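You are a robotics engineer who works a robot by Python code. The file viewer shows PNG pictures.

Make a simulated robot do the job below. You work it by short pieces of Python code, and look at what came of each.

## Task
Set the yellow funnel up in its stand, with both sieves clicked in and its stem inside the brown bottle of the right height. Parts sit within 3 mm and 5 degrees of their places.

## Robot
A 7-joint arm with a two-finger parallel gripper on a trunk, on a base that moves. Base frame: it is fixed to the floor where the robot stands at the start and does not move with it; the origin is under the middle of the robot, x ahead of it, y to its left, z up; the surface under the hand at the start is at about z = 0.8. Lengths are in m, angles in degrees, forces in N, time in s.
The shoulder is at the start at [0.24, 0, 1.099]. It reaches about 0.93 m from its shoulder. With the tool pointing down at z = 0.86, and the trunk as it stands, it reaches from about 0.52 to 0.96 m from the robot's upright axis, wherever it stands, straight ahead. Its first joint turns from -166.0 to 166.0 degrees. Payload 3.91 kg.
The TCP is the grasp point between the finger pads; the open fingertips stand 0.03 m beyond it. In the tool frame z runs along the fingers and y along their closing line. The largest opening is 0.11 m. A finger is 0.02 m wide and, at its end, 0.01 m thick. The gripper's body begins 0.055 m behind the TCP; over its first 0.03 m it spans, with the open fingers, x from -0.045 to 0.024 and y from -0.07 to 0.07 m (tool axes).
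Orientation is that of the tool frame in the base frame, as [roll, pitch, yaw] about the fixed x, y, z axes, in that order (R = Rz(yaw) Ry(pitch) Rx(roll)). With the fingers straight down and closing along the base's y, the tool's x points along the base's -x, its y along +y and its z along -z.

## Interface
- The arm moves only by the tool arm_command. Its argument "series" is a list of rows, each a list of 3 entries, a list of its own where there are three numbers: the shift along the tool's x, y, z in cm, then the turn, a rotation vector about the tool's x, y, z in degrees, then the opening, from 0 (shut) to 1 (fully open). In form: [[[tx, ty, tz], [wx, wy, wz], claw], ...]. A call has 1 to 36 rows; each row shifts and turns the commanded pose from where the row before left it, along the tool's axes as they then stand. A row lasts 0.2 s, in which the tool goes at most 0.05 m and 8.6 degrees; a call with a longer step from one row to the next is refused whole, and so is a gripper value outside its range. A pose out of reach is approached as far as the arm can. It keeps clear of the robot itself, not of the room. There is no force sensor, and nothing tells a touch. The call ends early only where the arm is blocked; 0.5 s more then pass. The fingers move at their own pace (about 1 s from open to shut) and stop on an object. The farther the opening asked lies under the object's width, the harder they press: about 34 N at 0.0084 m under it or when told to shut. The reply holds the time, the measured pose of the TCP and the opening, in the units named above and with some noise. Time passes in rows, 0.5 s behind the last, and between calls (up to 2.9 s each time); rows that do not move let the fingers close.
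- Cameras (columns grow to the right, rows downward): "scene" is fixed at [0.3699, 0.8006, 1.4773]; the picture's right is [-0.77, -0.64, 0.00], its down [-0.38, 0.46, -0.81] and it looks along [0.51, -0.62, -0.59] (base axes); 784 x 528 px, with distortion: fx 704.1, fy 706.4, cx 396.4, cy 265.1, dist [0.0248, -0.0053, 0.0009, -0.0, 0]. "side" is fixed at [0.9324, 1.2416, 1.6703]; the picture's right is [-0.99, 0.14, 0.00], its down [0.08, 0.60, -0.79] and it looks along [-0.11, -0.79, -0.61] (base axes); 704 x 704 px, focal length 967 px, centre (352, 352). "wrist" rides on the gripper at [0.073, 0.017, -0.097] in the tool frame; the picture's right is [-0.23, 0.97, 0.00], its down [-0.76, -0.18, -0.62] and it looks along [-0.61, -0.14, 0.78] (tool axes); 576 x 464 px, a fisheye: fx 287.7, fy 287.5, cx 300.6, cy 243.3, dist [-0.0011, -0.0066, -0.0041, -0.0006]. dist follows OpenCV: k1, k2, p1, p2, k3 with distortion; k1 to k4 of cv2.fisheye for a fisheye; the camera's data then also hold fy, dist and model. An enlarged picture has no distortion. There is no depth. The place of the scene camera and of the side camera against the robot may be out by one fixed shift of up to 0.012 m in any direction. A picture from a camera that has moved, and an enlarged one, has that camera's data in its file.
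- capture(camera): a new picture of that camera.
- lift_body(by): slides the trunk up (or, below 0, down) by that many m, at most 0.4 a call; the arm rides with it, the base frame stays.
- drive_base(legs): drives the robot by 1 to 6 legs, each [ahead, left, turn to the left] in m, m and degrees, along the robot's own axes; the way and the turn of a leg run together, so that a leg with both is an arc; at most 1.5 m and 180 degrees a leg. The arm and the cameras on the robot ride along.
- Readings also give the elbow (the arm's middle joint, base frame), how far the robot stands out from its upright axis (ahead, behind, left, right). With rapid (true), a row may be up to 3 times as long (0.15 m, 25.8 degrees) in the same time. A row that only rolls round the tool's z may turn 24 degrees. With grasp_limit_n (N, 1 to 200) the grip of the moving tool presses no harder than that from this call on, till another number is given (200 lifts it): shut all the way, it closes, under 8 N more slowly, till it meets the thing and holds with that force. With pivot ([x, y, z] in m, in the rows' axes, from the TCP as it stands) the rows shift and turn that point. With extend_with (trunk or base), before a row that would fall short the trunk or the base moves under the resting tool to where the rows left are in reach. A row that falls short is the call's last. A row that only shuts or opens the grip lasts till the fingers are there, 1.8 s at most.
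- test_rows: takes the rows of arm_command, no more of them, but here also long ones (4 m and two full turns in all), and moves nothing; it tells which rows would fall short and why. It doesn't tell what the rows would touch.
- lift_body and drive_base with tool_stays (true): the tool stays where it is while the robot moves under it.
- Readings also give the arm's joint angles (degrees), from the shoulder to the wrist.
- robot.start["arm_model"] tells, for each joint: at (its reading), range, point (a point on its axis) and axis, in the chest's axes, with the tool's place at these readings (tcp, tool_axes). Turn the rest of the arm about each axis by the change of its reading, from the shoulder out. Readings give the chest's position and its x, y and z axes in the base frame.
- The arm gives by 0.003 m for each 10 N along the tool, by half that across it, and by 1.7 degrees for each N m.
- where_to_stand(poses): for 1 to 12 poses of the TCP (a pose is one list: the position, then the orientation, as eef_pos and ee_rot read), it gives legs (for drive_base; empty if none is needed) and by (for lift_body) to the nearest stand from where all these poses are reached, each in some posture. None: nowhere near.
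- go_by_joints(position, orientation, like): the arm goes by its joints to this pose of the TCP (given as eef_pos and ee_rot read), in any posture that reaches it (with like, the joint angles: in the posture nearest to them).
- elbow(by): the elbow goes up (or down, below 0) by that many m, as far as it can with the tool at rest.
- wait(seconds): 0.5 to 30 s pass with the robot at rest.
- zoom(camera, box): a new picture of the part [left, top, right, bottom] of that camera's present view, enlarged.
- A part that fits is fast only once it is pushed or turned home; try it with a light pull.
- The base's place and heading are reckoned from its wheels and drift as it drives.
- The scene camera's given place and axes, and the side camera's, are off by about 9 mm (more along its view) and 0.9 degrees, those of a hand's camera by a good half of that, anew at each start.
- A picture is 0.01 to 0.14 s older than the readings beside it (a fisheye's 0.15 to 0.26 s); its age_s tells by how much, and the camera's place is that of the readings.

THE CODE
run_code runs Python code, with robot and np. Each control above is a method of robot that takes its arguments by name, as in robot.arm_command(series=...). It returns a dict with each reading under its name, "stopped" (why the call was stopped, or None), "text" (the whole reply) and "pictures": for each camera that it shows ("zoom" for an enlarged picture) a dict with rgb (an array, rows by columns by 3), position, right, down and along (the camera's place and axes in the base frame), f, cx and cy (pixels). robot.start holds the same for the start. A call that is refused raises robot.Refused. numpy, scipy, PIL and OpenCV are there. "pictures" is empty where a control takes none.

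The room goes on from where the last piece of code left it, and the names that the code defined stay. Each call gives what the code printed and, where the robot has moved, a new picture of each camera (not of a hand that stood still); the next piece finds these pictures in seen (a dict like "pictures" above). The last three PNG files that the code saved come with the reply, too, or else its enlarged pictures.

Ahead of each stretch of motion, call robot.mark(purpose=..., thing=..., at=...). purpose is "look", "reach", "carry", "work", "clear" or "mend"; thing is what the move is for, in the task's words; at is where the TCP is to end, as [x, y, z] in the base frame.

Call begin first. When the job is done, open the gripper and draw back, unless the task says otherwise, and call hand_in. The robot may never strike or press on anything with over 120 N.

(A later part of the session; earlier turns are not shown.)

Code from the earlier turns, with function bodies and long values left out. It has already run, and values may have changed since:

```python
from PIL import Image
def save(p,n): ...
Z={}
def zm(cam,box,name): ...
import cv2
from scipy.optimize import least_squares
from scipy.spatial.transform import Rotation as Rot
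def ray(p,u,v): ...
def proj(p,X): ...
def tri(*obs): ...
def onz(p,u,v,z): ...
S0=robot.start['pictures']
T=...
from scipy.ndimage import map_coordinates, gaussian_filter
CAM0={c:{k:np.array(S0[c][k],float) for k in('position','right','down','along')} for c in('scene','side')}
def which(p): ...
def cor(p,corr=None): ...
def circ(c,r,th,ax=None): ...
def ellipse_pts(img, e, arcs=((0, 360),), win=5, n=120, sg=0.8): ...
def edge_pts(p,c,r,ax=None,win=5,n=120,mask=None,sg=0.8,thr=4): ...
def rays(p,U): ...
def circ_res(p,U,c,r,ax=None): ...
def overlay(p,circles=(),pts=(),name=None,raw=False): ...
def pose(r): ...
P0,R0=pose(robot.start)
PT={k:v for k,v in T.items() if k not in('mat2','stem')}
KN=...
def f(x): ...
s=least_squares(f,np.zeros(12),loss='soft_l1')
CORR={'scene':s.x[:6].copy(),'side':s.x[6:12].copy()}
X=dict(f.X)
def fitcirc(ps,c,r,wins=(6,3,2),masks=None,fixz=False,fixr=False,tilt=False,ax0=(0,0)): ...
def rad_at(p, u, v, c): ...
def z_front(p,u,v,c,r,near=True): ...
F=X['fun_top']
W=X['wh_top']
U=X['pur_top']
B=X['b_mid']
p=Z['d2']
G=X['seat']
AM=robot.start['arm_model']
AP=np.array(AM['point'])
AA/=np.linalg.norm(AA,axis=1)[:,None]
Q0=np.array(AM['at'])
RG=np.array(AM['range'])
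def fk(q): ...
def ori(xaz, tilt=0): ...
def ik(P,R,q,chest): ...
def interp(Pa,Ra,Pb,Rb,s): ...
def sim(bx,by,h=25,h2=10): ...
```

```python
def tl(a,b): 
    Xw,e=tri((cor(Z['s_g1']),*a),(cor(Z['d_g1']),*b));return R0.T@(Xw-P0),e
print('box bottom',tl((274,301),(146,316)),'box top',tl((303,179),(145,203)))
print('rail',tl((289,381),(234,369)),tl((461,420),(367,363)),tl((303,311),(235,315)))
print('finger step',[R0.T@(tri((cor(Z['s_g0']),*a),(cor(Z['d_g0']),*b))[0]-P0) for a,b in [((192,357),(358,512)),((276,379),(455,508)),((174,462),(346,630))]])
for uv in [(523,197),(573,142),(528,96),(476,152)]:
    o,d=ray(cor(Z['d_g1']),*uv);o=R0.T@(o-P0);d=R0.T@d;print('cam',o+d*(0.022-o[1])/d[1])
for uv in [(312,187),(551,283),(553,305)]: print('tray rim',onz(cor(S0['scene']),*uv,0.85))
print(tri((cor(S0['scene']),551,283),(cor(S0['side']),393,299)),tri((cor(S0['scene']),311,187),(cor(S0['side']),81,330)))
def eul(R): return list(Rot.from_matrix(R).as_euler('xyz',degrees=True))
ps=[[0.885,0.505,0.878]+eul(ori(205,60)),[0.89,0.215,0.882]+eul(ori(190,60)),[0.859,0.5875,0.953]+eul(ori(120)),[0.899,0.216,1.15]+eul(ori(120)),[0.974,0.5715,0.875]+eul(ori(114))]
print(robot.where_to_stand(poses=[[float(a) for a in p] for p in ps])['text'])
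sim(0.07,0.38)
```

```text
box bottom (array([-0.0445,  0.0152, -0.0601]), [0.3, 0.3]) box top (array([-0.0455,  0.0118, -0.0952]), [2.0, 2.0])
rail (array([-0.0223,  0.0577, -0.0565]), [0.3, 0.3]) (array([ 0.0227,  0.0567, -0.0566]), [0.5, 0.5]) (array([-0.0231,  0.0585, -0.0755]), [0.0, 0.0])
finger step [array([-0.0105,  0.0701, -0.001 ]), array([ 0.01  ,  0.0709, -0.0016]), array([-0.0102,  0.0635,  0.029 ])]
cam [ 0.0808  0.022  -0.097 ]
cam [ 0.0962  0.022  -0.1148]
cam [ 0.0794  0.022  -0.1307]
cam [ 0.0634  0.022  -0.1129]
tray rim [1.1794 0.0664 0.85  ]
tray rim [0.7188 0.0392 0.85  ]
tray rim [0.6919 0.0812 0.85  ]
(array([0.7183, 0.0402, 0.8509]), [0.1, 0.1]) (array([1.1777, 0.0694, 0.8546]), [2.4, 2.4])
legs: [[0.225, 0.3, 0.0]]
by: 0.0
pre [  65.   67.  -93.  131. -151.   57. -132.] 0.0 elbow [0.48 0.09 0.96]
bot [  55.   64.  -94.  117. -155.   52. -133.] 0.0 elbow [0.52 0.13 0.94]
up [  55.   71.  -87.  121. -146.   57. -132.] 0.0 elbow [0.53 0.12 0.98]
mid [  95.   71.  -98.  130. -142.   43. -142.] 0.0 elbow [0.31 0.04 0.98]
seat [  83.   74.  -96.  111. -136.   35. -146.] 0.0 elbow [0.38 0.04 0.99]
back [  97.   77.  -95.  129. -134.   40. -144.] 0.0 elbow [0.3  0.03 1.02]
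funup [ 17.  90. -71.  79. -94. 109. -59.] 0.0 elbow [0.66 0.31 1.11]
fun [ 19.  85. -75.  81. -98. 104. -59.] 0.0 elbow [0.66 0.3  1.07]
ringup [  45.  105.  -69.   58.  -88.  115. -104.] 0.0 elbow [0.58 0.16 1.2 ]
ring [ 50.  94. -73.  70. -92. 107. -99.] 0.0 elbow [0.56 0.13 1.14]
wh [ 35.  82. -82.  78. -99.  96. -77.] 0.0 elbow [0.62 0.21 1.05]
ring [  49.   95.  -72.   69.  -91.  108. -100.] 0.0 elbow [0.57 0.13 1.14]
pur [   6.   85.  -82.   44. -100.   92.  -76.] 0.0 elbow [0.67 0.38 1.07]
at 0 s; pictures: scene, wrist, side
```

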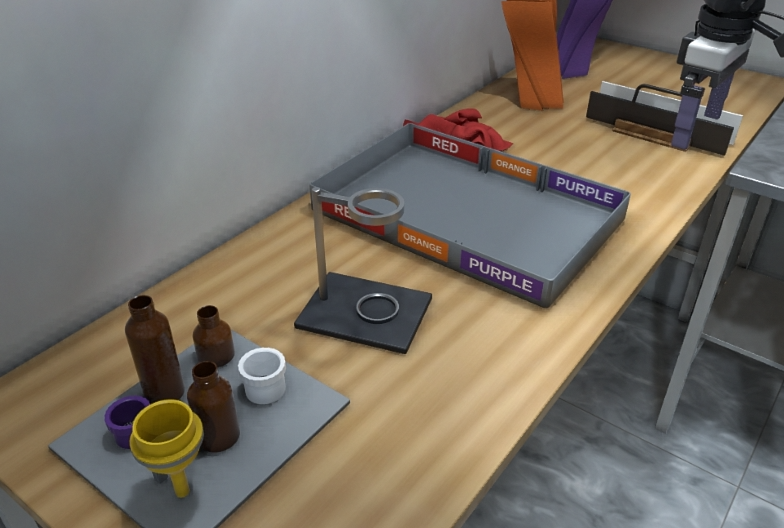

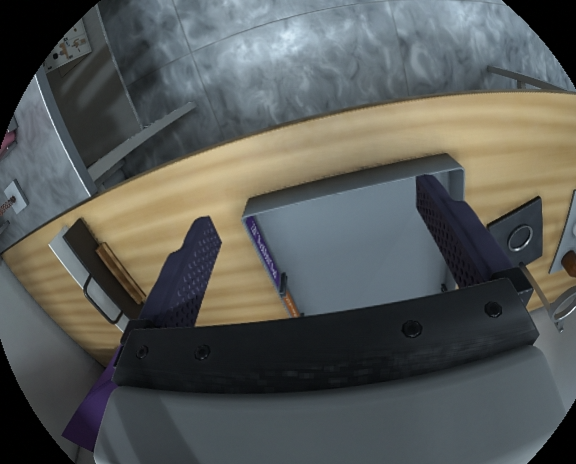

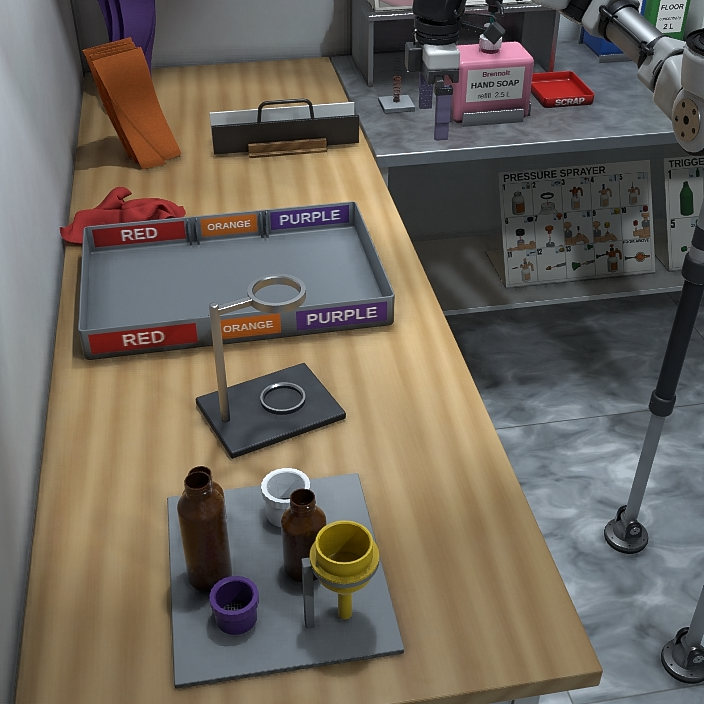

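```python
robot.mark(purpose='reach',thing='brown bottle of the right height',at=[0.885,0.505,0.878])
r=robot.drive_base(legs=[[0.10,0.36,0]]);print(r['text']);LAST=r
```

```text
time_s: 3.5
eef_pos: [0.7293, 0.208, 1.0759]
ee_rot: [-179.9, 0.1, 179.9]
width: 0.1099
joint angles: [79.4, 100.6, -68.8, 113.4, -71.3, 104.7, -141.6]
elbow: [0.4391, 0.022, 1.1784]
trunk travel left (down, up): [-0.614, 0.068]
robot x, y, heading: [0.1038, 0.3604, -0.1]
stands out: [0.679, 0.34, 0.34, 0.41]
chest position: [0.2434, 0.3588, 1.0992]
chest axes: [[1.0, -0.001, 0.0002], [0.001, 1.0, 0.0001], [-0.0002, -0.0001, 1.0]]
at 3 s; pictures: scene, wrist, side
```

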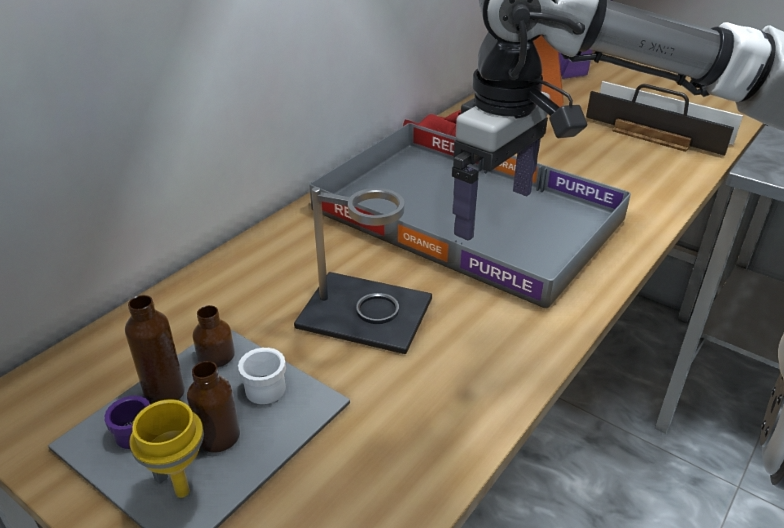

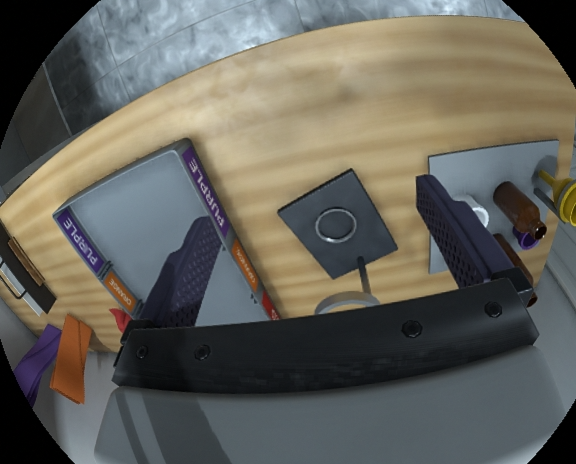

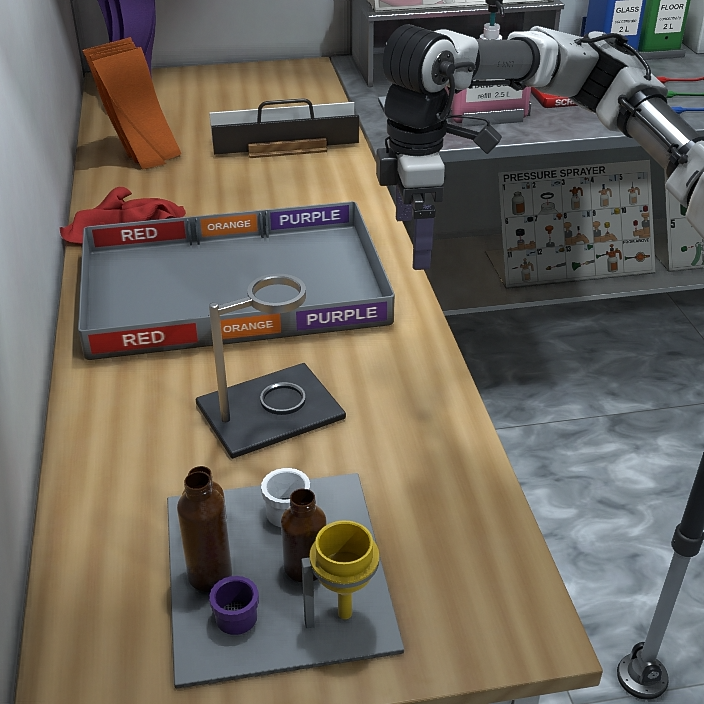

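```python
def zat(cam,Xw,size,name=None):
    # enlarged picture about a point; size in m
    base=S0[cam];q=cor(base);u=proj(q,Xw)[0];d=(np.array(Xw)-q['position'])@q['along'];h=size/2/d*base['f']
    H,W=base['rgb'].shape[:2];w=h*W/H
    u=[np.clip(u[0],w,W-w),np.clip(u[1],h,H-h)]
    r=robot.zoom(camera=cam,box=[int(round(u[0]-w)),int(round(u[1]-h)),int(round(u[0]+w)),int(round(u[1]+h))])
    p=r['pictures']['zoom'];p['read']={k:r.get(k) for k in('eef_pos','ee_rot','width')}
    if name: Z[name]=p
    return p
P1,R1=pose(LAST);W1=seen['wrist']
def feats(w):
    h=w/2
    return {'scrA':[-0.0055,h+0.0192,-0.0504],'scrB':[0.0055,h+0.0192,-0.0504],'railA':[-0.0227,0.058,-0.0565],'railB':[0.0227,0.058,-0.0565],'farA':[-0.01,-h,0.03],'farB':[0.01,-h,0.03],'nearA':[-0.01,h+0.01,0.03],'nearB':[0.01,h+0.01,0.03]}
for cam,n in(('scene','s_g2'),('side','d_g2')):
    p=zat(cam,P1+[0,0.02,0.015],0.17,n);print(p['read'])
    U={k:proj(cor(p),P1+R1@v)[0] for k,v in feats(0.11).items()};print({k:v.round(1) for k,v in U.items()})
    overlay(p,pts=U.values(),name=n+'.png')
```

```text
{'eef_pos': None, 'ee_rot': None, 'width': None}
{'scrA': array([286., 226.]), 'scrB': array([316. , 237.8]), 'railA': array([272.5, 170.5]), 'railB': array([396.3, 217.4]), 'farA': array([477.7, 281.6]), 'farB': array([526.4, 300.4]), 'nearA': array([278.6, 428.5]), 'nearB': array([329.4, 451.1])}
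{'eef_pos': None, 'ee_rot': None, 'width': None}
{'scrA': array([375.9, 333.6]), 'scrB': array([423.2, 330.6]), 'railA': array([290.7, 280.5]), 'railB': array([484.4, 268.5]), 'farA': array([256.9, 364.3]), 'farB': array([332.7, 359.5]), 'nearA': array([337. , 610.8]), 'nearB': array([418.9, 605.2])}
at 3 s; pictures: s_g2.png, d_g2.png
```

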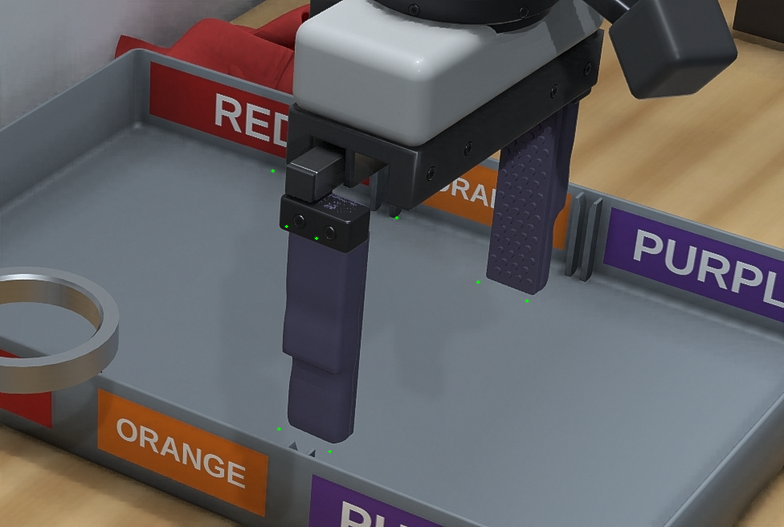

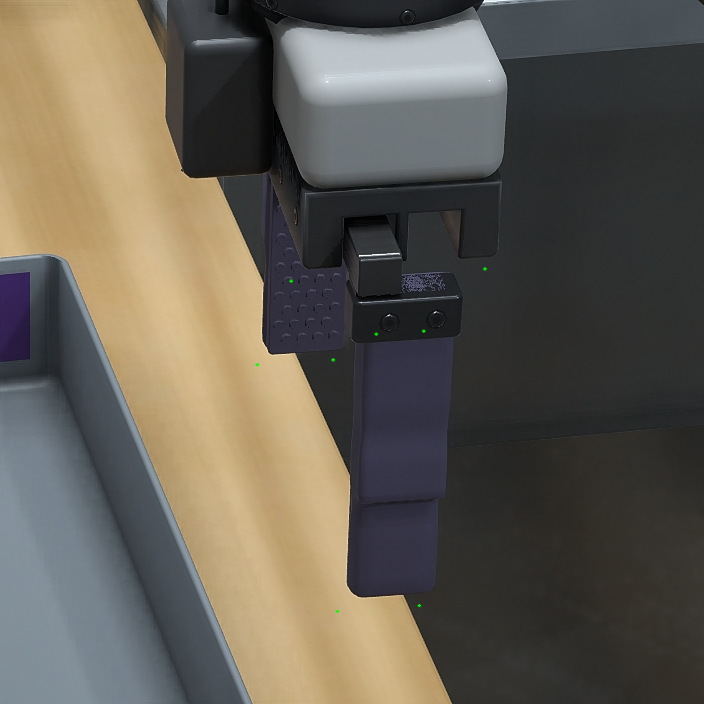

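```python
POSES={0:(P0,R0,0.11),1:(P1,R1,0.11)}
GO=[(0,'scrA','s_g0',257,172),(0,'scrB','s_g0',304,185),(0,'scrA','d_g0',398,294),(0,'scrB','d_g0',451,292),
(0,'farA','s_g0',349,306),(0,'farA','d_g0',245,416),(0,'farB','s_g0',428,323),(0,'farB','d_g0',331,413),(0,'nearA','s_g0',171,470),(0,'nearA','d_g0',345,638),(0,'nearB','s_g0',255,488),(0,'nearB','d_g0',444,633),
(1,'scrA','s_g2',300,221),(1,'scrB','s_g2',331,233),(1,'scrA','d_g2',389,322),(1,'scrB','d_g2',436,319),
(1,'farA','s_g2',486,278),(1,'farB','s_g2',535,296),(1,'farA','d_g2',268,355),(1,'farB','d_g2',346,350),(1,'nearA','s_g2',287,424),(1,'nearB','s_g2',336,445),(1,'nearA','d_g2',350,598),(1,'nearB','d_g2',434,593)]
PT={k:v for k,v in T.items() if k not in('mat2','stem')}
SCR=np.array([0.0055,0.0192,-0.0504])
def featp(k,w,sc):
    h=w/2
    D={'scrA':[-sc[0],h+sc[1],sc[2]],'scrB':[sc[0],h+sc[1],sc[2]],'scrC':[-sc[0],-h-sc[1],sc[2]],'scrD':[sc[0],-h-sc[1],sc[2]],'farA':[-0.01,-h,0.03],'farB':[0.01,-h,0.03],'nearA':[-0.01,h+0.0085,0.03],'nearB':[0.01,h+0.0085,0.03]}
    return np.array(D[k])
def ba(verbose=True):
    global CORR,SCR,X
    def f(x):
        C={'scene':x[:6],'side':x[6:12]};res=[];Xs={};sc=x[15:18];gr=[]
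        for k,o in PT.items():
            oo=[(cor(p,C),u,v) for p,u,v in o];Xs[k]=tri(*oo)[0]
            for p,u,v in oo: res+=list((proj(p,Xs[k])[0]-[u,v])/p['f']/0.0005)
        for i,k,n,u,v in GO:
            P,R,w=POSES[i];Wp=P+R@featp(k,w,sc)
            if i==0: Wp=Rot.from_rotvec([0,0,x[14]]).apply(Wp)+[x[12],x[13],0]
            p=cor(Z[n],C);e=(proj(p,Wp)[0]-[u,v])/p['f'];gr.append((i,k,n,(e*1000).round(1)));res+=list(e/(0.0004 if k[:3]=='scr' else 0.0008))
        zs=np.array([Xs['st_c%d'%i][2] for i in(1,2,3,4)]);res+=list((zs-zs.mean())/0.001)
        res+=list((Xs['seat']-Xs['ring_top'])[:2]/0.0005)
        res+=[(Xs['mat1'][2]-Xs['mat3'][2])/0.001]
        res+=list(x[:3]/0.009)+list(x[6:9]/0.009)+list(x[3:6]/0.01)+list(x[9:12]/0.01)+list(x[12:14]/0.005)+[x[14]/0.008]+list((sc-[0.0055,0.0192,-0.0504])/0.002)
        f.X=Xs;f.gr=gr
        return np.array(res)
    s=least_squares(f,np.concatenate([CORR['scene'],CORR['side'],[0,0,0],SCR]),loss='soft_l1',x_scale=1e-3);f(s.x)
    CORR={'scene':s.x[:6].copy(),'side':s.x[6:12].copy()};SCR=s.x[15:18].copy();X=dict(f.X)
    print(s.x,s.cost)
    if verbose:
        for g in f.gr: print(g)
    for k,v in X.items(): print(k,v)
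ba()
```

```text
[ 0.0139  0.0027 -0.0025 -0.0008  0.0035  0.0022  0.0055 -0.0021 -0.0059 -0.0079 -0.0012  0.0081  0.0031  0.0041  0.0016  0.0056  0.0159 -0.0487] 18.652494851129685
(0, 'scrA', 's_g0', array([ 0.1, -0.1]))
(0, 'scrB', 's_g0', array([ 0.2, -0.2]))
(0, 'scrA', 'd_g0', array([0. , 0.2]))
(0, 'scrB', 'd_g0', array([0. , 0.1]))
(0, 'farA', 's_g0', array([-0.1, -0.5]))
(0, 'farA', 'd_g0', array([0.2, 0.1]))
(0, 'farB', 's_g0', array([-0.8,  0.6]))
(0, 'farB', 'd_g0', array([ 0.3, -0.2]))
(0, 'nearA', 's_g0', array([-0. , -1.6]))
(0, 'nearA', 'd_g0', array([0.8, 0. ]))
(0, 'nearB', 's_g0', array([-1.,  0.]))
(0, 'nearB', 'd_g0', array([-0.3, -0. ]))
(1, 'scrA', 's_g2', array([-0. ,  0.1]))
(1, 'scrB', 's_g2', array([-0.3,  0.1]))
(1, 'scrA', 'd_g2', array([-0.2, -0.1]))
(1, 'scrB', 'd_g2', array([-0. , -0.1]))
(1, 'farA', 's_g2', array([-0. ,  0.2]))
(1, 'farB', 's_g2', array([-0. ,  0.6]))
(1, 'farA', 'd_g2', array([0.3, 0.1]))
(1, 'farB', 'd_g2', array([-0.1,  0.1]))
(1, 'nearA', 's_g2', array([ 0.7, -0.3]))
(1, 'nearB', 's_g2', array([1.5, 0.4]))
(1, 'nearA', 'd_g2', array([ 0.1, -0.1]))
(1, 'nearB', 'd_g2', array([-0.4, -0.2]))
fun_top [0.8624 0.5857 0.9315]
pur_top [0.9776 0.5697 0.8493]
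wh_top [0.9119 0.4223 0.857 ]
b_mid [0.8978 0.5082 0.9215]
b_tall [1.0053 0.5073 0.9597]
b_short [1.0089 0.4232 0.889 ]
ring_top [0.9021 0.2152 0.9954]
seat [0.9021 0.2151 0.8206]
post_top [0.9806 0.2457 1.    ]
st_c1 [0.9745 0.312  0.8138]
st_c2 [0.8202 0.2503 0.8119]
st_c3 [0.866  0.133  0.8127]
st_c4 [1.0208 0.1932 0.8129]
mat1 [0.8182 0.3659 0.8095]
mat3 [1.043  0.641  0.8078]
at 3 s; pictures: none, as the robot has not moved
```

```python
from math import comb
def bez(C,s):
    C=np.array(C,float);n=len(C)-1
    return sum(comb(n,i)*s**i*(1-s)**(n-i)*C[i] for i in range(n+1))
def sm(s,a=0,b=1):
    t=np.clip((s-a)/(b-a),0,1);return t*t*(3-2*t)
def slerp(Ra,Rb,s): return Ra@Rot.from_rotvec(Rot.from_matrix(Ra.T@Rb).as_rotvec()*s).as_matrix()
def sample(fun,v=0.035,w=6.5,nmin=2,ramp=2.5):
    # fun(s)->(P,R,claw); rows of even length with soft ends
    ss=np.linspace(0,1,401);L=[fun(s) for s in ss]
    d=[max(np.linalg.norm(b[0]-a[0])/v,np.degrees(Rot.from_matrix(a[1].T@b[1]).magnitude())/w)+1e-9 for a,b in zip(L,L[1:])]
    cum=np.concatenate([[0],np.cumsum(d)]);n=nmin
    while True:
        k=np.arange(n)+.5;sp=np.minimum(1,np.minimum(k,n-k)/ramp)
        if sp.sum()>=cum[-1]: break
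        n+=1
    return [fun(s) for s in np.interp(np.cumsum(sp)/sp.sum()*cum[-1],cum,ss)]
def torows(P,R,L):
    rows=[]
    for p,r,c in L:
        rows.append([[round(float(a),4) for a in R.T@(p-P)*100],[round(float(a),4) for a in Rot.from_matrix(R.T@r).as_rotvec(degrees=True)],round(float(c),4)]);P,R=p,r
    return rows
CP,CR=P1.copy(),R1.copy()
def go(L,**kw):
    global CP,CR,LAST
    r=robot.arm_command(series=torows(CP,CR,L),**kw);LAST=r;CP,CR=L[-1][0].copy(),L[-1][1].copy()
    P,R=pose(r);print(r['text']);print('stopped',r['stopped'],'err mm',((P-CP)*1000).round(1),'deg',Rot.from_matrix(R@CR.T).as_rotvec(degrees=True).round(2));return r
def test(L): print(len(L),'rows',robot.test_rows(series=torows(CP,CR,L))['text'])
RB=ori(205,60);B=X['b_mid'];GB=np.array([B[0],B[1],0.870])-0.012*RB[:,2]
pre=GB-0.07*RB[:,2]
Pa,Ra=CP.copy(),CR.copy()
L=sample(lambda s:(bez([Pa,Pa+[0.0,0.12,-0.02],pre-0.09*RB[:,2],pre],s),slerp(Ra,RB,sm(s,0,0.9)),1-sm(s,0.1,0.7)*(1-0.072/0.11)),v=0.04)
test(L);print(GB,pre)
for l in L: print(l[0])
print('wrist check',proj(W1,[X['seat'],X['b_mid']]))
```

```text
15 rows every row is in reach
[0.8883 0.5038 0.876 ] [0.8334 0.4782 0.911 ]
[0.7293 0.2153 1.0746]
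[0.73   0.237  1.0695]
[0.7325 0.2717 1.0583]
[0.7359 0.2982 1.0471]
[0.7397 0.3199 1.0365]
[0.744  0.339  1.0259]
[0.7487 0.3568 1.0153]
[0.7541 0.3736 1.0043]
[0.7603 0.3901 0.9927]
[0.7677 0.4065 0.9803]
[0.7771 0.4237 0.9663]
[0.7909 0.4436 0.9486]
[0.8122 0.465  0.927 ]
[0.8277 0.4753 0.9148]
[0.8334 0.4782 0.911 ]
wrist check [[331.9611 223.3588]
 [538.1172 227.2585]]
at 3 s; pictures: scene, wrist, side
```

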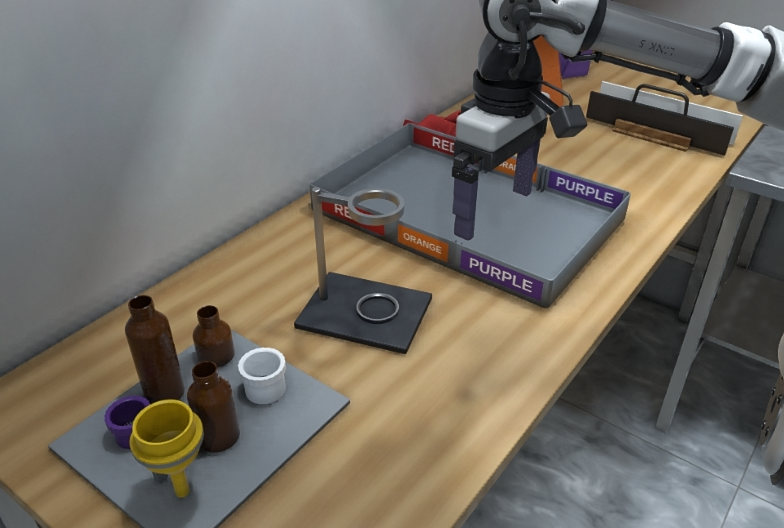

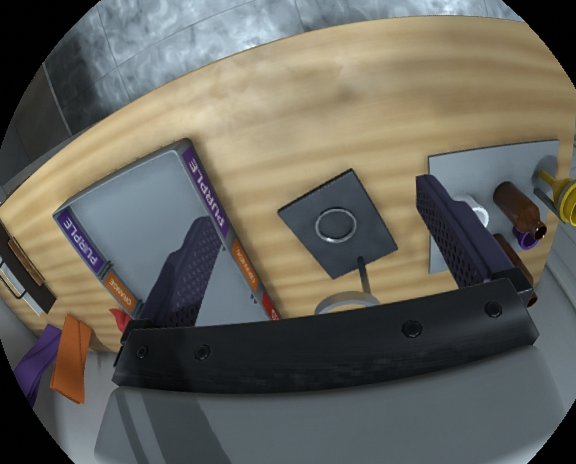

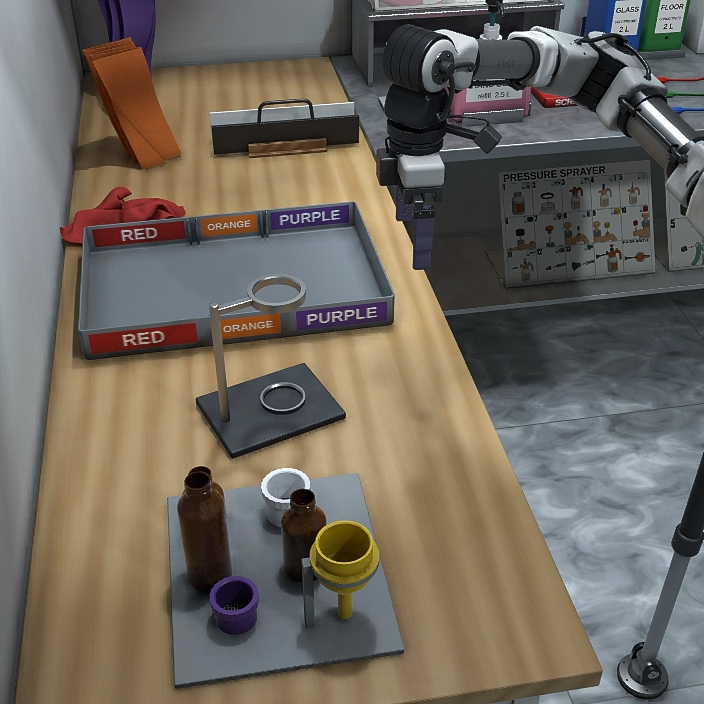

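```python
robot.mark(purpose='reach',thing='brown bottle of the right height',at=[float(a) for a in GB])
r=go(L)
```

```text
time_s: 7.1
eef_pos: [0.8319, 0.4792, 0.9104]
ee_rot: [179.6, 60.1, -155.3]
width: 0.0722
joint angles: [62.2, 74.3, -99.7, 134.4, -157.7, 56.9, -118.3]
elbow: [0.5339, 0.0708, 0.9975]
joints allow a turn about the tool's z of: [360.0, -80.0]
trunk travel left (down, up): [-0.614, 0.068]
robot x, y, heading: [0.1038, 0.3607, -0.1]
stands out: [0.778, 0.34, 0.34, 0.357]
chest position: [0.2428, 0.3596, 1.1007]
chest axes: [[1.0, -0.001, 0.0], [0.001, 1.0, 0.0], [0.0, 0.0, 1.0]]
stopped None err mm [-1.5  1.  -0.6] deg [ 0.22 -0.01  0.05]
at 7 s; pictures: scene, wrist, side
```

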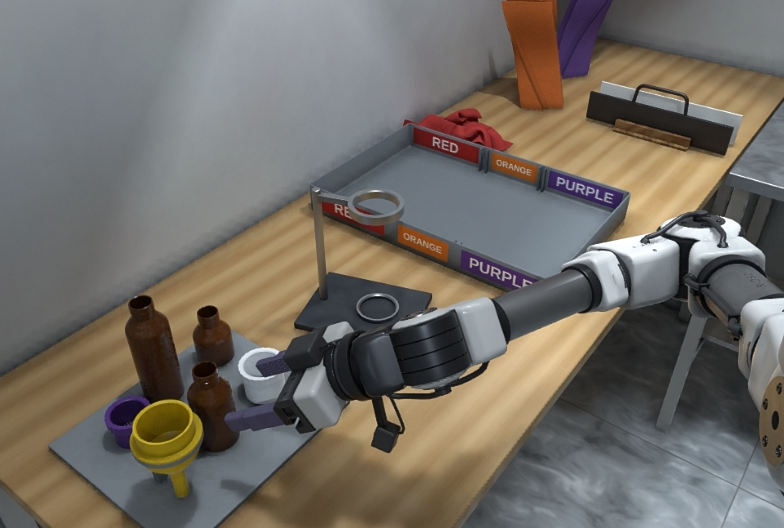

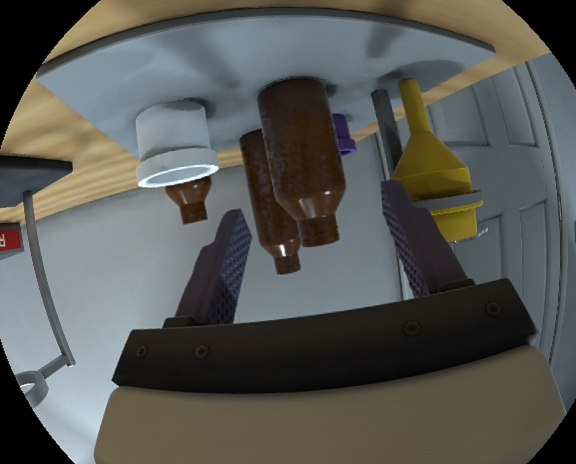

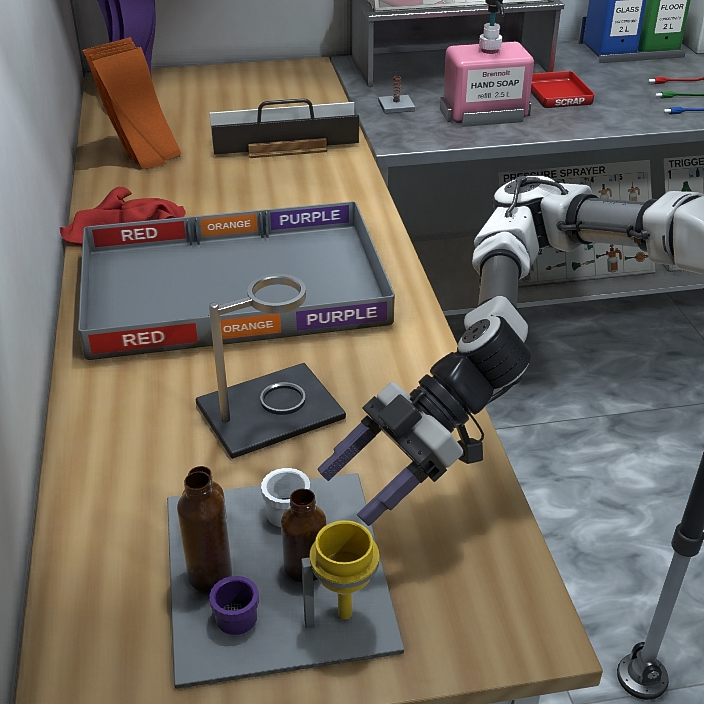

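```python
P2,R2=pose(LAST);POSES[2]=(P2,R2,LAST['width']);W2=seen['wrist']
print(robot.capture(camera='side').keys())
def showg(i,ctr=None,size=0.15):
    P,R,w=POSES[i]
    for cam,n in(('scene','s_g%d'%(i+1)),('side','d_g%d'%(i+1))):
        p=zat(cam,P-0.01*R[:,2] if ctr is None else ctr,size,n)
        U={k:proj(cor(p),P+R@featp(k,w,SCR))[0] for k in('scrA','scrB','scrC','scrD','farA','farB','nearA','nearB')};print(n,{k:v.round(1) for k,v in U.items()})
        overlay(p,pts=U.values(),name=n+'.png')
showg(2)
```

```text
dict_keys(['stopped', 'text', 'taken', 'pictures'])
s_g3 {'scrA': array([413.7, 361.4]), 'scrB': array([436.9, 390.5]), 'scrC': array([549.3,  98.3]), 'scrD': array([569.3, 125.9]), 'farA': array([316.4, 179.7]), 'farB': array([353.6, 227. ]), 'nearA': array([197.2, 379.7]), 'nearB': array([238.8, 428.7])}
d_g3 {'scrA': array([616. , 358.2]), 'scrB': array([636. , 381.7]), 'scrC': array([340.7,  79.5]), 'scrD': array([361.4, 103.6]), 'farA': array([106.8, 359.9]), 'farB': array([147.8, 400. ]), 'nearA': array([308.9, 591.9]), 'nearB': array([349.2, 630.9])}
at 7 s; pictures: s_g3.png, d_g3.png
```

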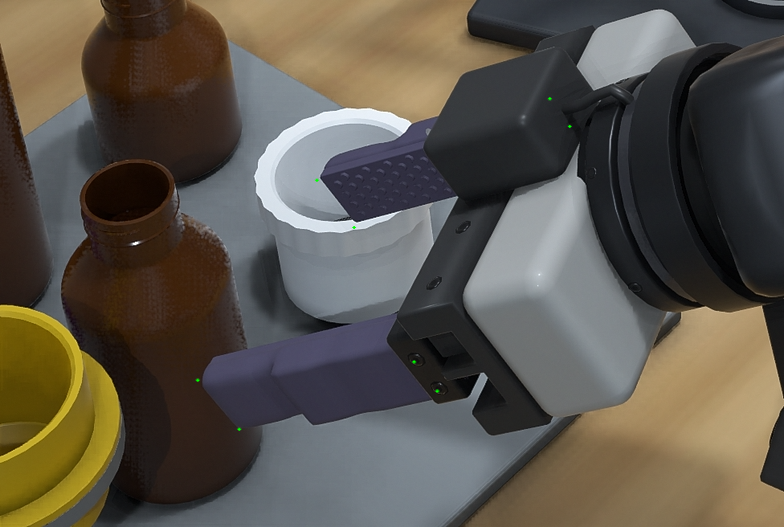

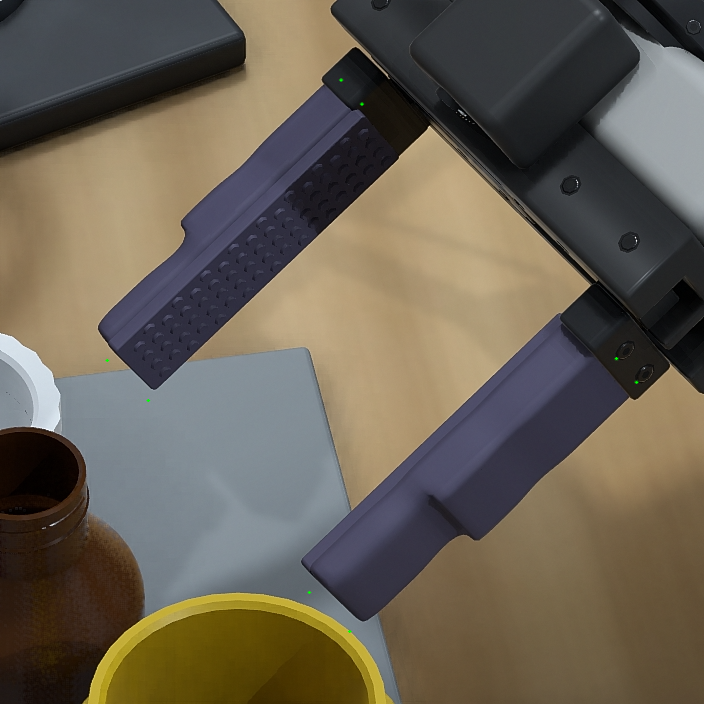

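```python
GO+=[(2,'scrA','s_g3',417,360),(2,'scrB','s_g3',440,388.5),(2,'scrA','d_g3',626,350),(2,'scrB','d_g3',646,373.5),
(2,'farA','s_g3',320,177),(2,'farB','s_g3',356,223),(2,'farA','d_g3',114,350),(2,'farB','d_g3',155,391),(2,'nearA','s_g3',203,377),(2,'nearB','s_g3',241,425),(2,'nearA','d_g3',322,583),(2,'nearB','d_g3',364,622)]
ba()
B=X['b_mid'];print(proj(W2,[B,[B[0],B[1],0.809],X['wh_top'],X['b_tall']]))
print('bottle in tool frame',R2.T@(np.array([B[0],B[1],0.87])-P2))
```

```text
[ 0.0134  0.0053 -0.0012 -0.001   0.0037  0.0009  0.0098  0.0031 -0.0023 -0.0077 -0.0019  0.0049  0.0022  0.0041  0.0003  0.0055  0.0165 -0.049 ] 25.339131116764413
(0, 'scrA', 's_g0', array([0.1, 0. ]))
(0, 'scrB', 's_g0', array([ 0.2, -0.1]))
(0, 'scrA', 'd_g0', array([-0. ,  0.3]))
(0, 'scrB', 'd_g0', array([-0.1,  0.2]))
(0, 'farA', 's_g0', array([-0. , -0.4]))
(0, 'farA', 'd_g0', array([0.1, 0.1]))
(0, 'farB', 's_g0', array([-0.8,  0.7]))
(0, 'farB', 'd_g0', array([ 0.1, -0.2]))
(0, 'nearA', 's_g0', array([ 0.2, -1.7]))
(0, 'nearA', 'd_g0', array([ 0.7, -0.1]))
(0, 'nearB', 's_g0', array([-0.8, -0. ]))
(0, 'nearB', 'd_g0', array([-0.4, -0.2]))
(1, 'scrA', 's_g2', array([-0.3,  0.1]))
(1, 'scrB', 's_g2', array([-0.6, -0. ]))
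(1, 'scrA', 'd_g2', array([ 0.2, -0.1]))
(1, 'scrB', 'd_g2', array([ 0.3, -0.2]))
(1, 'farA', 's_g2', array([-0.3,  0.1]))
(1, 'farB', 's_g2', array([-0.3,  0.4]))
(1, 'farA', 'd_g2', array([ 0.4, -0. ]))
(1, 'farB', 'd_g2', array([-0.1, -0. ]))
(1, 'nearA', 's_g2', array([ 0.8, -0.7]))
(1, 'nearB', 's_g2', array([1.7, 0. ]))
(1, 'nearA', 'd_g2', array([ 0.4, -0.5]))
(1, 'nearB', 'd_g2', array([-0.1, -0.7]))
(2, 'scrA', 's_g3', array([0.1, 0. ]))
(2, 'scrB', 's_g3', array([0.1, 0.2]))
(2, 'scrA', 'd_g3', array([-0.3, -0. ]))
(2, 'scrB', 'd_g3', array([-0.3, -0.1]))
(2, 'farA', 's_g3', array([-0.2,  0.3]))
(2, 'farB', 's_g3', array([0.2, 0.7]))
(2, 'farA', 'd_g3', array([0.2, 0.5]))
(2, 'farB', 'd_g3', array([0.2, 0.2]))
(2, 'nearA', 's_g3', array([-0.7, -0. ]))
(2, 'nearB', 's_g3', array([0.6, 0.3]))
(2, 'nearA', 'd_g3', array([-0.9, -0.2]))
(2, 'nearB', 'd_g3', array([-1.3, -0.3]))
fun_top [0.8645 0.5862 0.9293]
pur_top [0.9806 0.5699 0.8465]
wh_top [0.9139 0.4219 0.8546]
b_mid [0.8999 0.5083 0.9194]
b_tall [1.0082 0.5071 0.9579]
b_short [1.0116 0.4225 0.8868]
ring_top [0.9033 0.2141 0.9944]
seat [0.9035 0.2139 0.8184]
post_top [0.9824 0.2445 0.9989]
st_c1 [0.9766 0.3109 0.8113]
st_c2 [0.8211 0.2494 0.8097]
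st_c3 [0.8669 0.1316 0.8108]
st_c4 [1.0228 0.1916 0.8107]
mat1 [0.8195 0.3654 0.8069]
mat3 [1.0467 0.6414 0.8045]
[[312.205  236.7676]
 [280.6607  84.5728]
 [167.3536 171.4258]
 [282.426  267.7102]]
bottle in tool frame [-0.0018 -0.0026  0.0842]
at 7 s; pictures: none, as the robot has not moved
```

```python
w=LAST['width']
pts=[P2+R2@np.array([sx*0.01,sy*w/2,0.03]) for sy in(-1,1) for sx in(1,-1)]
zw=robot.zoom(camera='wrist',box=[190,60,430,300])['pictures']['zoom'];Z['w2']=zw
print(proj(zw,pts));print(proj(zw,[B]))
overlay(zw,circles=[(B,0.0135),([B[0],B[1],0.8065],0.024)],pts=proj(zw,pts),name='w.png')
print({k:v for k,v in zw.items() if k!='rgb'})
```

```text
[[119.9668 368.7959]
 [146.7425 428.8052]
 [397.2606 310.4589]
 [402.8397 379.4519]]
[[283.6005 439.2511]]
{'position': array([0.7168, 0.4435, 0.8958]), 'right': array([-0.3112,  0.9294,  0.1984]), 'down': array([-0.0679, -0.2301,  0.9708]), 'along': array([0.9479, 0.2887, 0.1347]), 'f': 547.5, 'cx': 261.5, 'cy': 451.7, 'age_s': 0.195}
at 7 s; pictures: w.png
```

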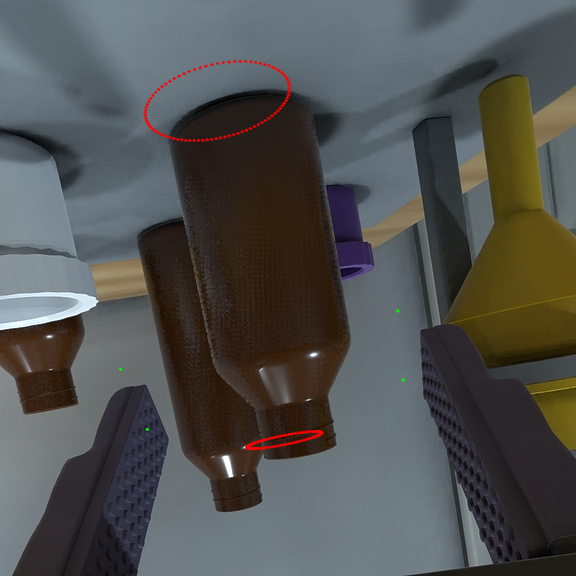

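```python
GB=np.array([B[0],B[1],0.868])-0.012*RB[:,2]
bias=P2-CP;print(bias)
CP=CP+bias*0.7
Pa=CP.copy()
L=sample(lambda s:(bez([Pa,GB-0.04*RB[:,2],GB],s),RB,0.072/0.11),v=0.02,ramp=2)
L+=[(GB,RB,0.072/0.11),(GB,RB,0.0)]
robot.mark(purpose='reach',thing='brown bottle of the right height',at=[float(a) for a in GB])
r=go(L,grasp_limit_n=28)
```

```text
[-0.0015  0.001  -0.0006]
time_s: 10.0
eef_pos: [0.8932, 0.5032, 0.876]
ee_rot: [179.5, 60.1, -155.3]
width: 0.0489
joint angles: [54.1, 71.6, -99.5, 121.6, -159.6, 52.2, -119.3]
elbow: [0.5684, 0.1043, 0.9766]
joints allow a turn about the tool's z of: [350.0, -70.0]
trunk travel left (down, up): [-0.614, 0.068]
robot x, y, heading: [0.1038, 0.3607, -0.1]
stands out: [0.832, 0.34, 0.34, 0.34]
chest position: [0.2419, 0.3587, 1.0976]
chest axes: [[1.0, -0.001, 0.0], [0.001, 1.0, 0.0], [0.0, 0.0, 1.0]]
stopped None err mm [ 2.7 -0.7  2. ] deg [0.27 0.01 0.13]
at 10 s; pictures: scene, wrist, side
```

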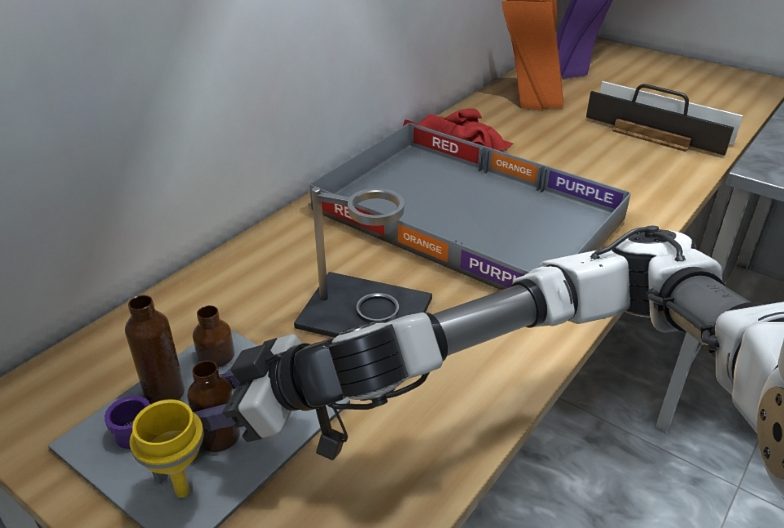

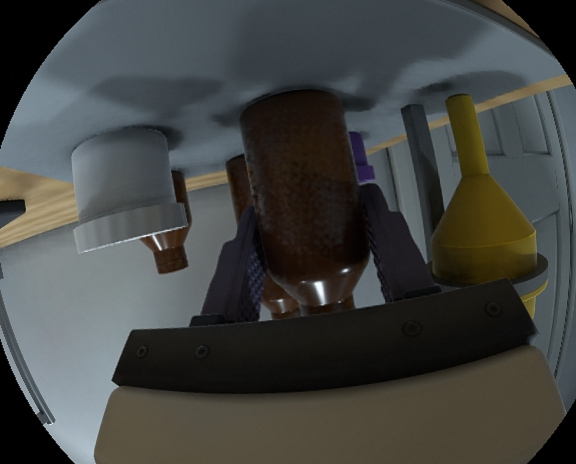

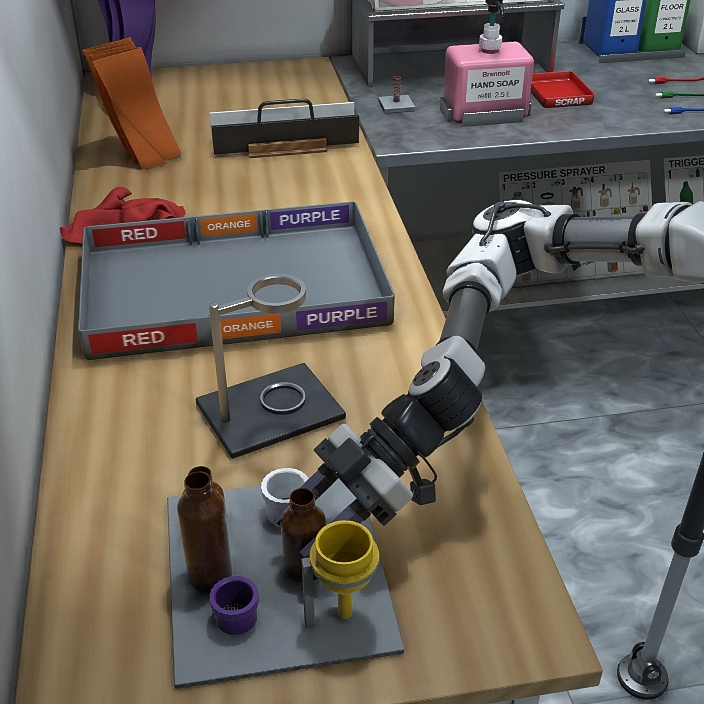

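```python
P3,R3=pose(LAST);POSES[3]=(P3,R3,LAST['width']);W3=seen['wrist']
showg(3,ctr=P3+[-0.01,0,0.02],size=0.14)
fb=fitcirc([Z['s_g4'],Z['d_g4']],B,0.0135);print({k:v for k,v in fb.items() if k!='U'})
fb0=fitcirc([Z['s_wh'],Z['d_wh']],B,0.0135);print({k:v for k,v in fb0.items() if k!='U'})
for i in range(1): print('fk',fk(np.array(LAST['joint angles']))[0]+LAST['chest position'],P3)
```

```text
s_g4 {'scrA': array([435.6, 362.6]), 'scrB': array([460.8, 392.8]), 'scrC': array([565.1, 141.5]), 'scrD': array([587.6, 170.6]), 'farA': array([320. , 229.1]), 'farB': array([361.8, 279.1]), 'nearA': array([220. , 380.9]), 'nearB': array([265.3, 432.2])}
d_g4 {'scrA': array([581.4, 369.3]), 'scrB': array([604.9, 392.4]), 'scrC': array([364.3, 125.9]), 'scrD': array([388.2, 149.6]), 'farA': array([111.9, 433.8]), 'farB': array([159. , 473.1]), 'nearA': array([255.2, 616.5]), 'nearB': array([302. , 654.7])}
{'c': array([0.9003, 0.5081, 0.9202]), 'r': np.float64(0.013447122444026202), 'ax': array([0., 0.]), 'med': 0.05285586159954267, 'n': 225}
{'c': array([0.8999, 0.5089, 0.9202]), 'r': np.float64(0.01345437025983544), 'ax': array([0., 0.]), 'med': 0.06990111625779401, 'n': 235}
fk [0.8917 0.5033 0.8755] [0.8932 0.5032 0.876 ]
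at 10 s; pictures: s_g4.png, d_g4.png
```

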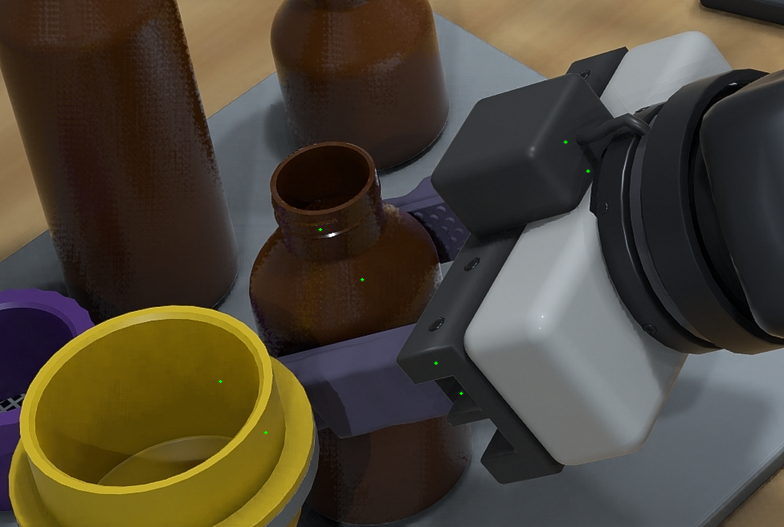

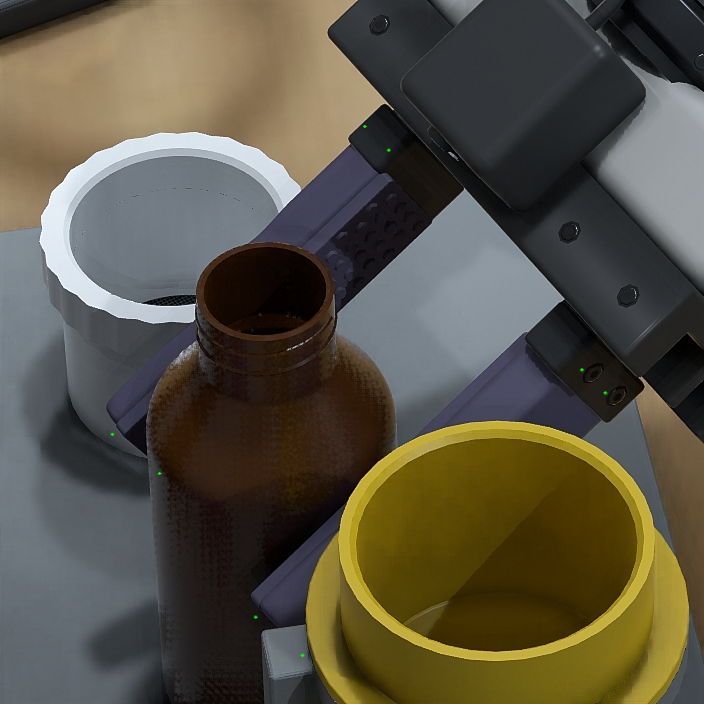

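```python
CP=CP-0.7*bias
def tz(a,b): return tri((cor(Z[a[0]]),*a[1:]),(cor(Z[b[0]]),*b[1:]))[0]
a2=[tz(('s_g3',463,227),('d_g3',570,185)),tz(('s_g3',434,283),('d_g3',629,241))]
a3=[tz(('s_g4',472,264),('d_g4',570,231)),tz(('s_g4',436,324),('d_g4',628,295))]
print('seen',a3[0]-a2[0],a3[1]-a2[1],'cmd',CP-pre,'read',P3-P2)
print([RB.T@(a-pre) for a in a2])
POSES[2]=(pre.copy(),R2,0.0722);POSES[3]=(CP.copy(),R3,0.0489)
_fp=featp
RS=np.array([-0.0228,0.0275,0.0465,-0.066])
def featp(k,w,sc):
    if k[0]=='r': return np.array([RS[0]*(1 if k[1]=='m' else -1),{'1':-RS[2],'2':-RS[1],'3':RS[1],'4':RS[2]}[k[2]],RS[3]])
    return _fp(k,w,sc)
print([R1.T@(onp-P1) for onp in [ (lambda o,d:o+d*((0.0228-(o-P1)@R1[:,0])/(d@R1[:,0])))(*ray(cor(Z['s_g2']),*uv)) for uv in [(431,173),(467,148),(554,92),(586,70)]]])
```

```text
seen [ 0.0588  0.024  -0.0352] [ 0.059   0.024  -0.0354] cmd [ 0.0582  0.025  -0.0366] read [ 0.0613  0.024  -0.0344]
[array([-0.0226,  0.0269, -0.065 ]), array([-0.0228,  0.0477, -0.0652])]
[array([ 0.0228,  0.0456, -0.0643]), array([ 0.0228,  0.0258, -0.0646]), array([ 0.0228, -0.0251, -0.0639]), array([ 0.0228, -0.0449, -0.0642])]
at 10 s; pictures: none, as the robot has not moved
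```

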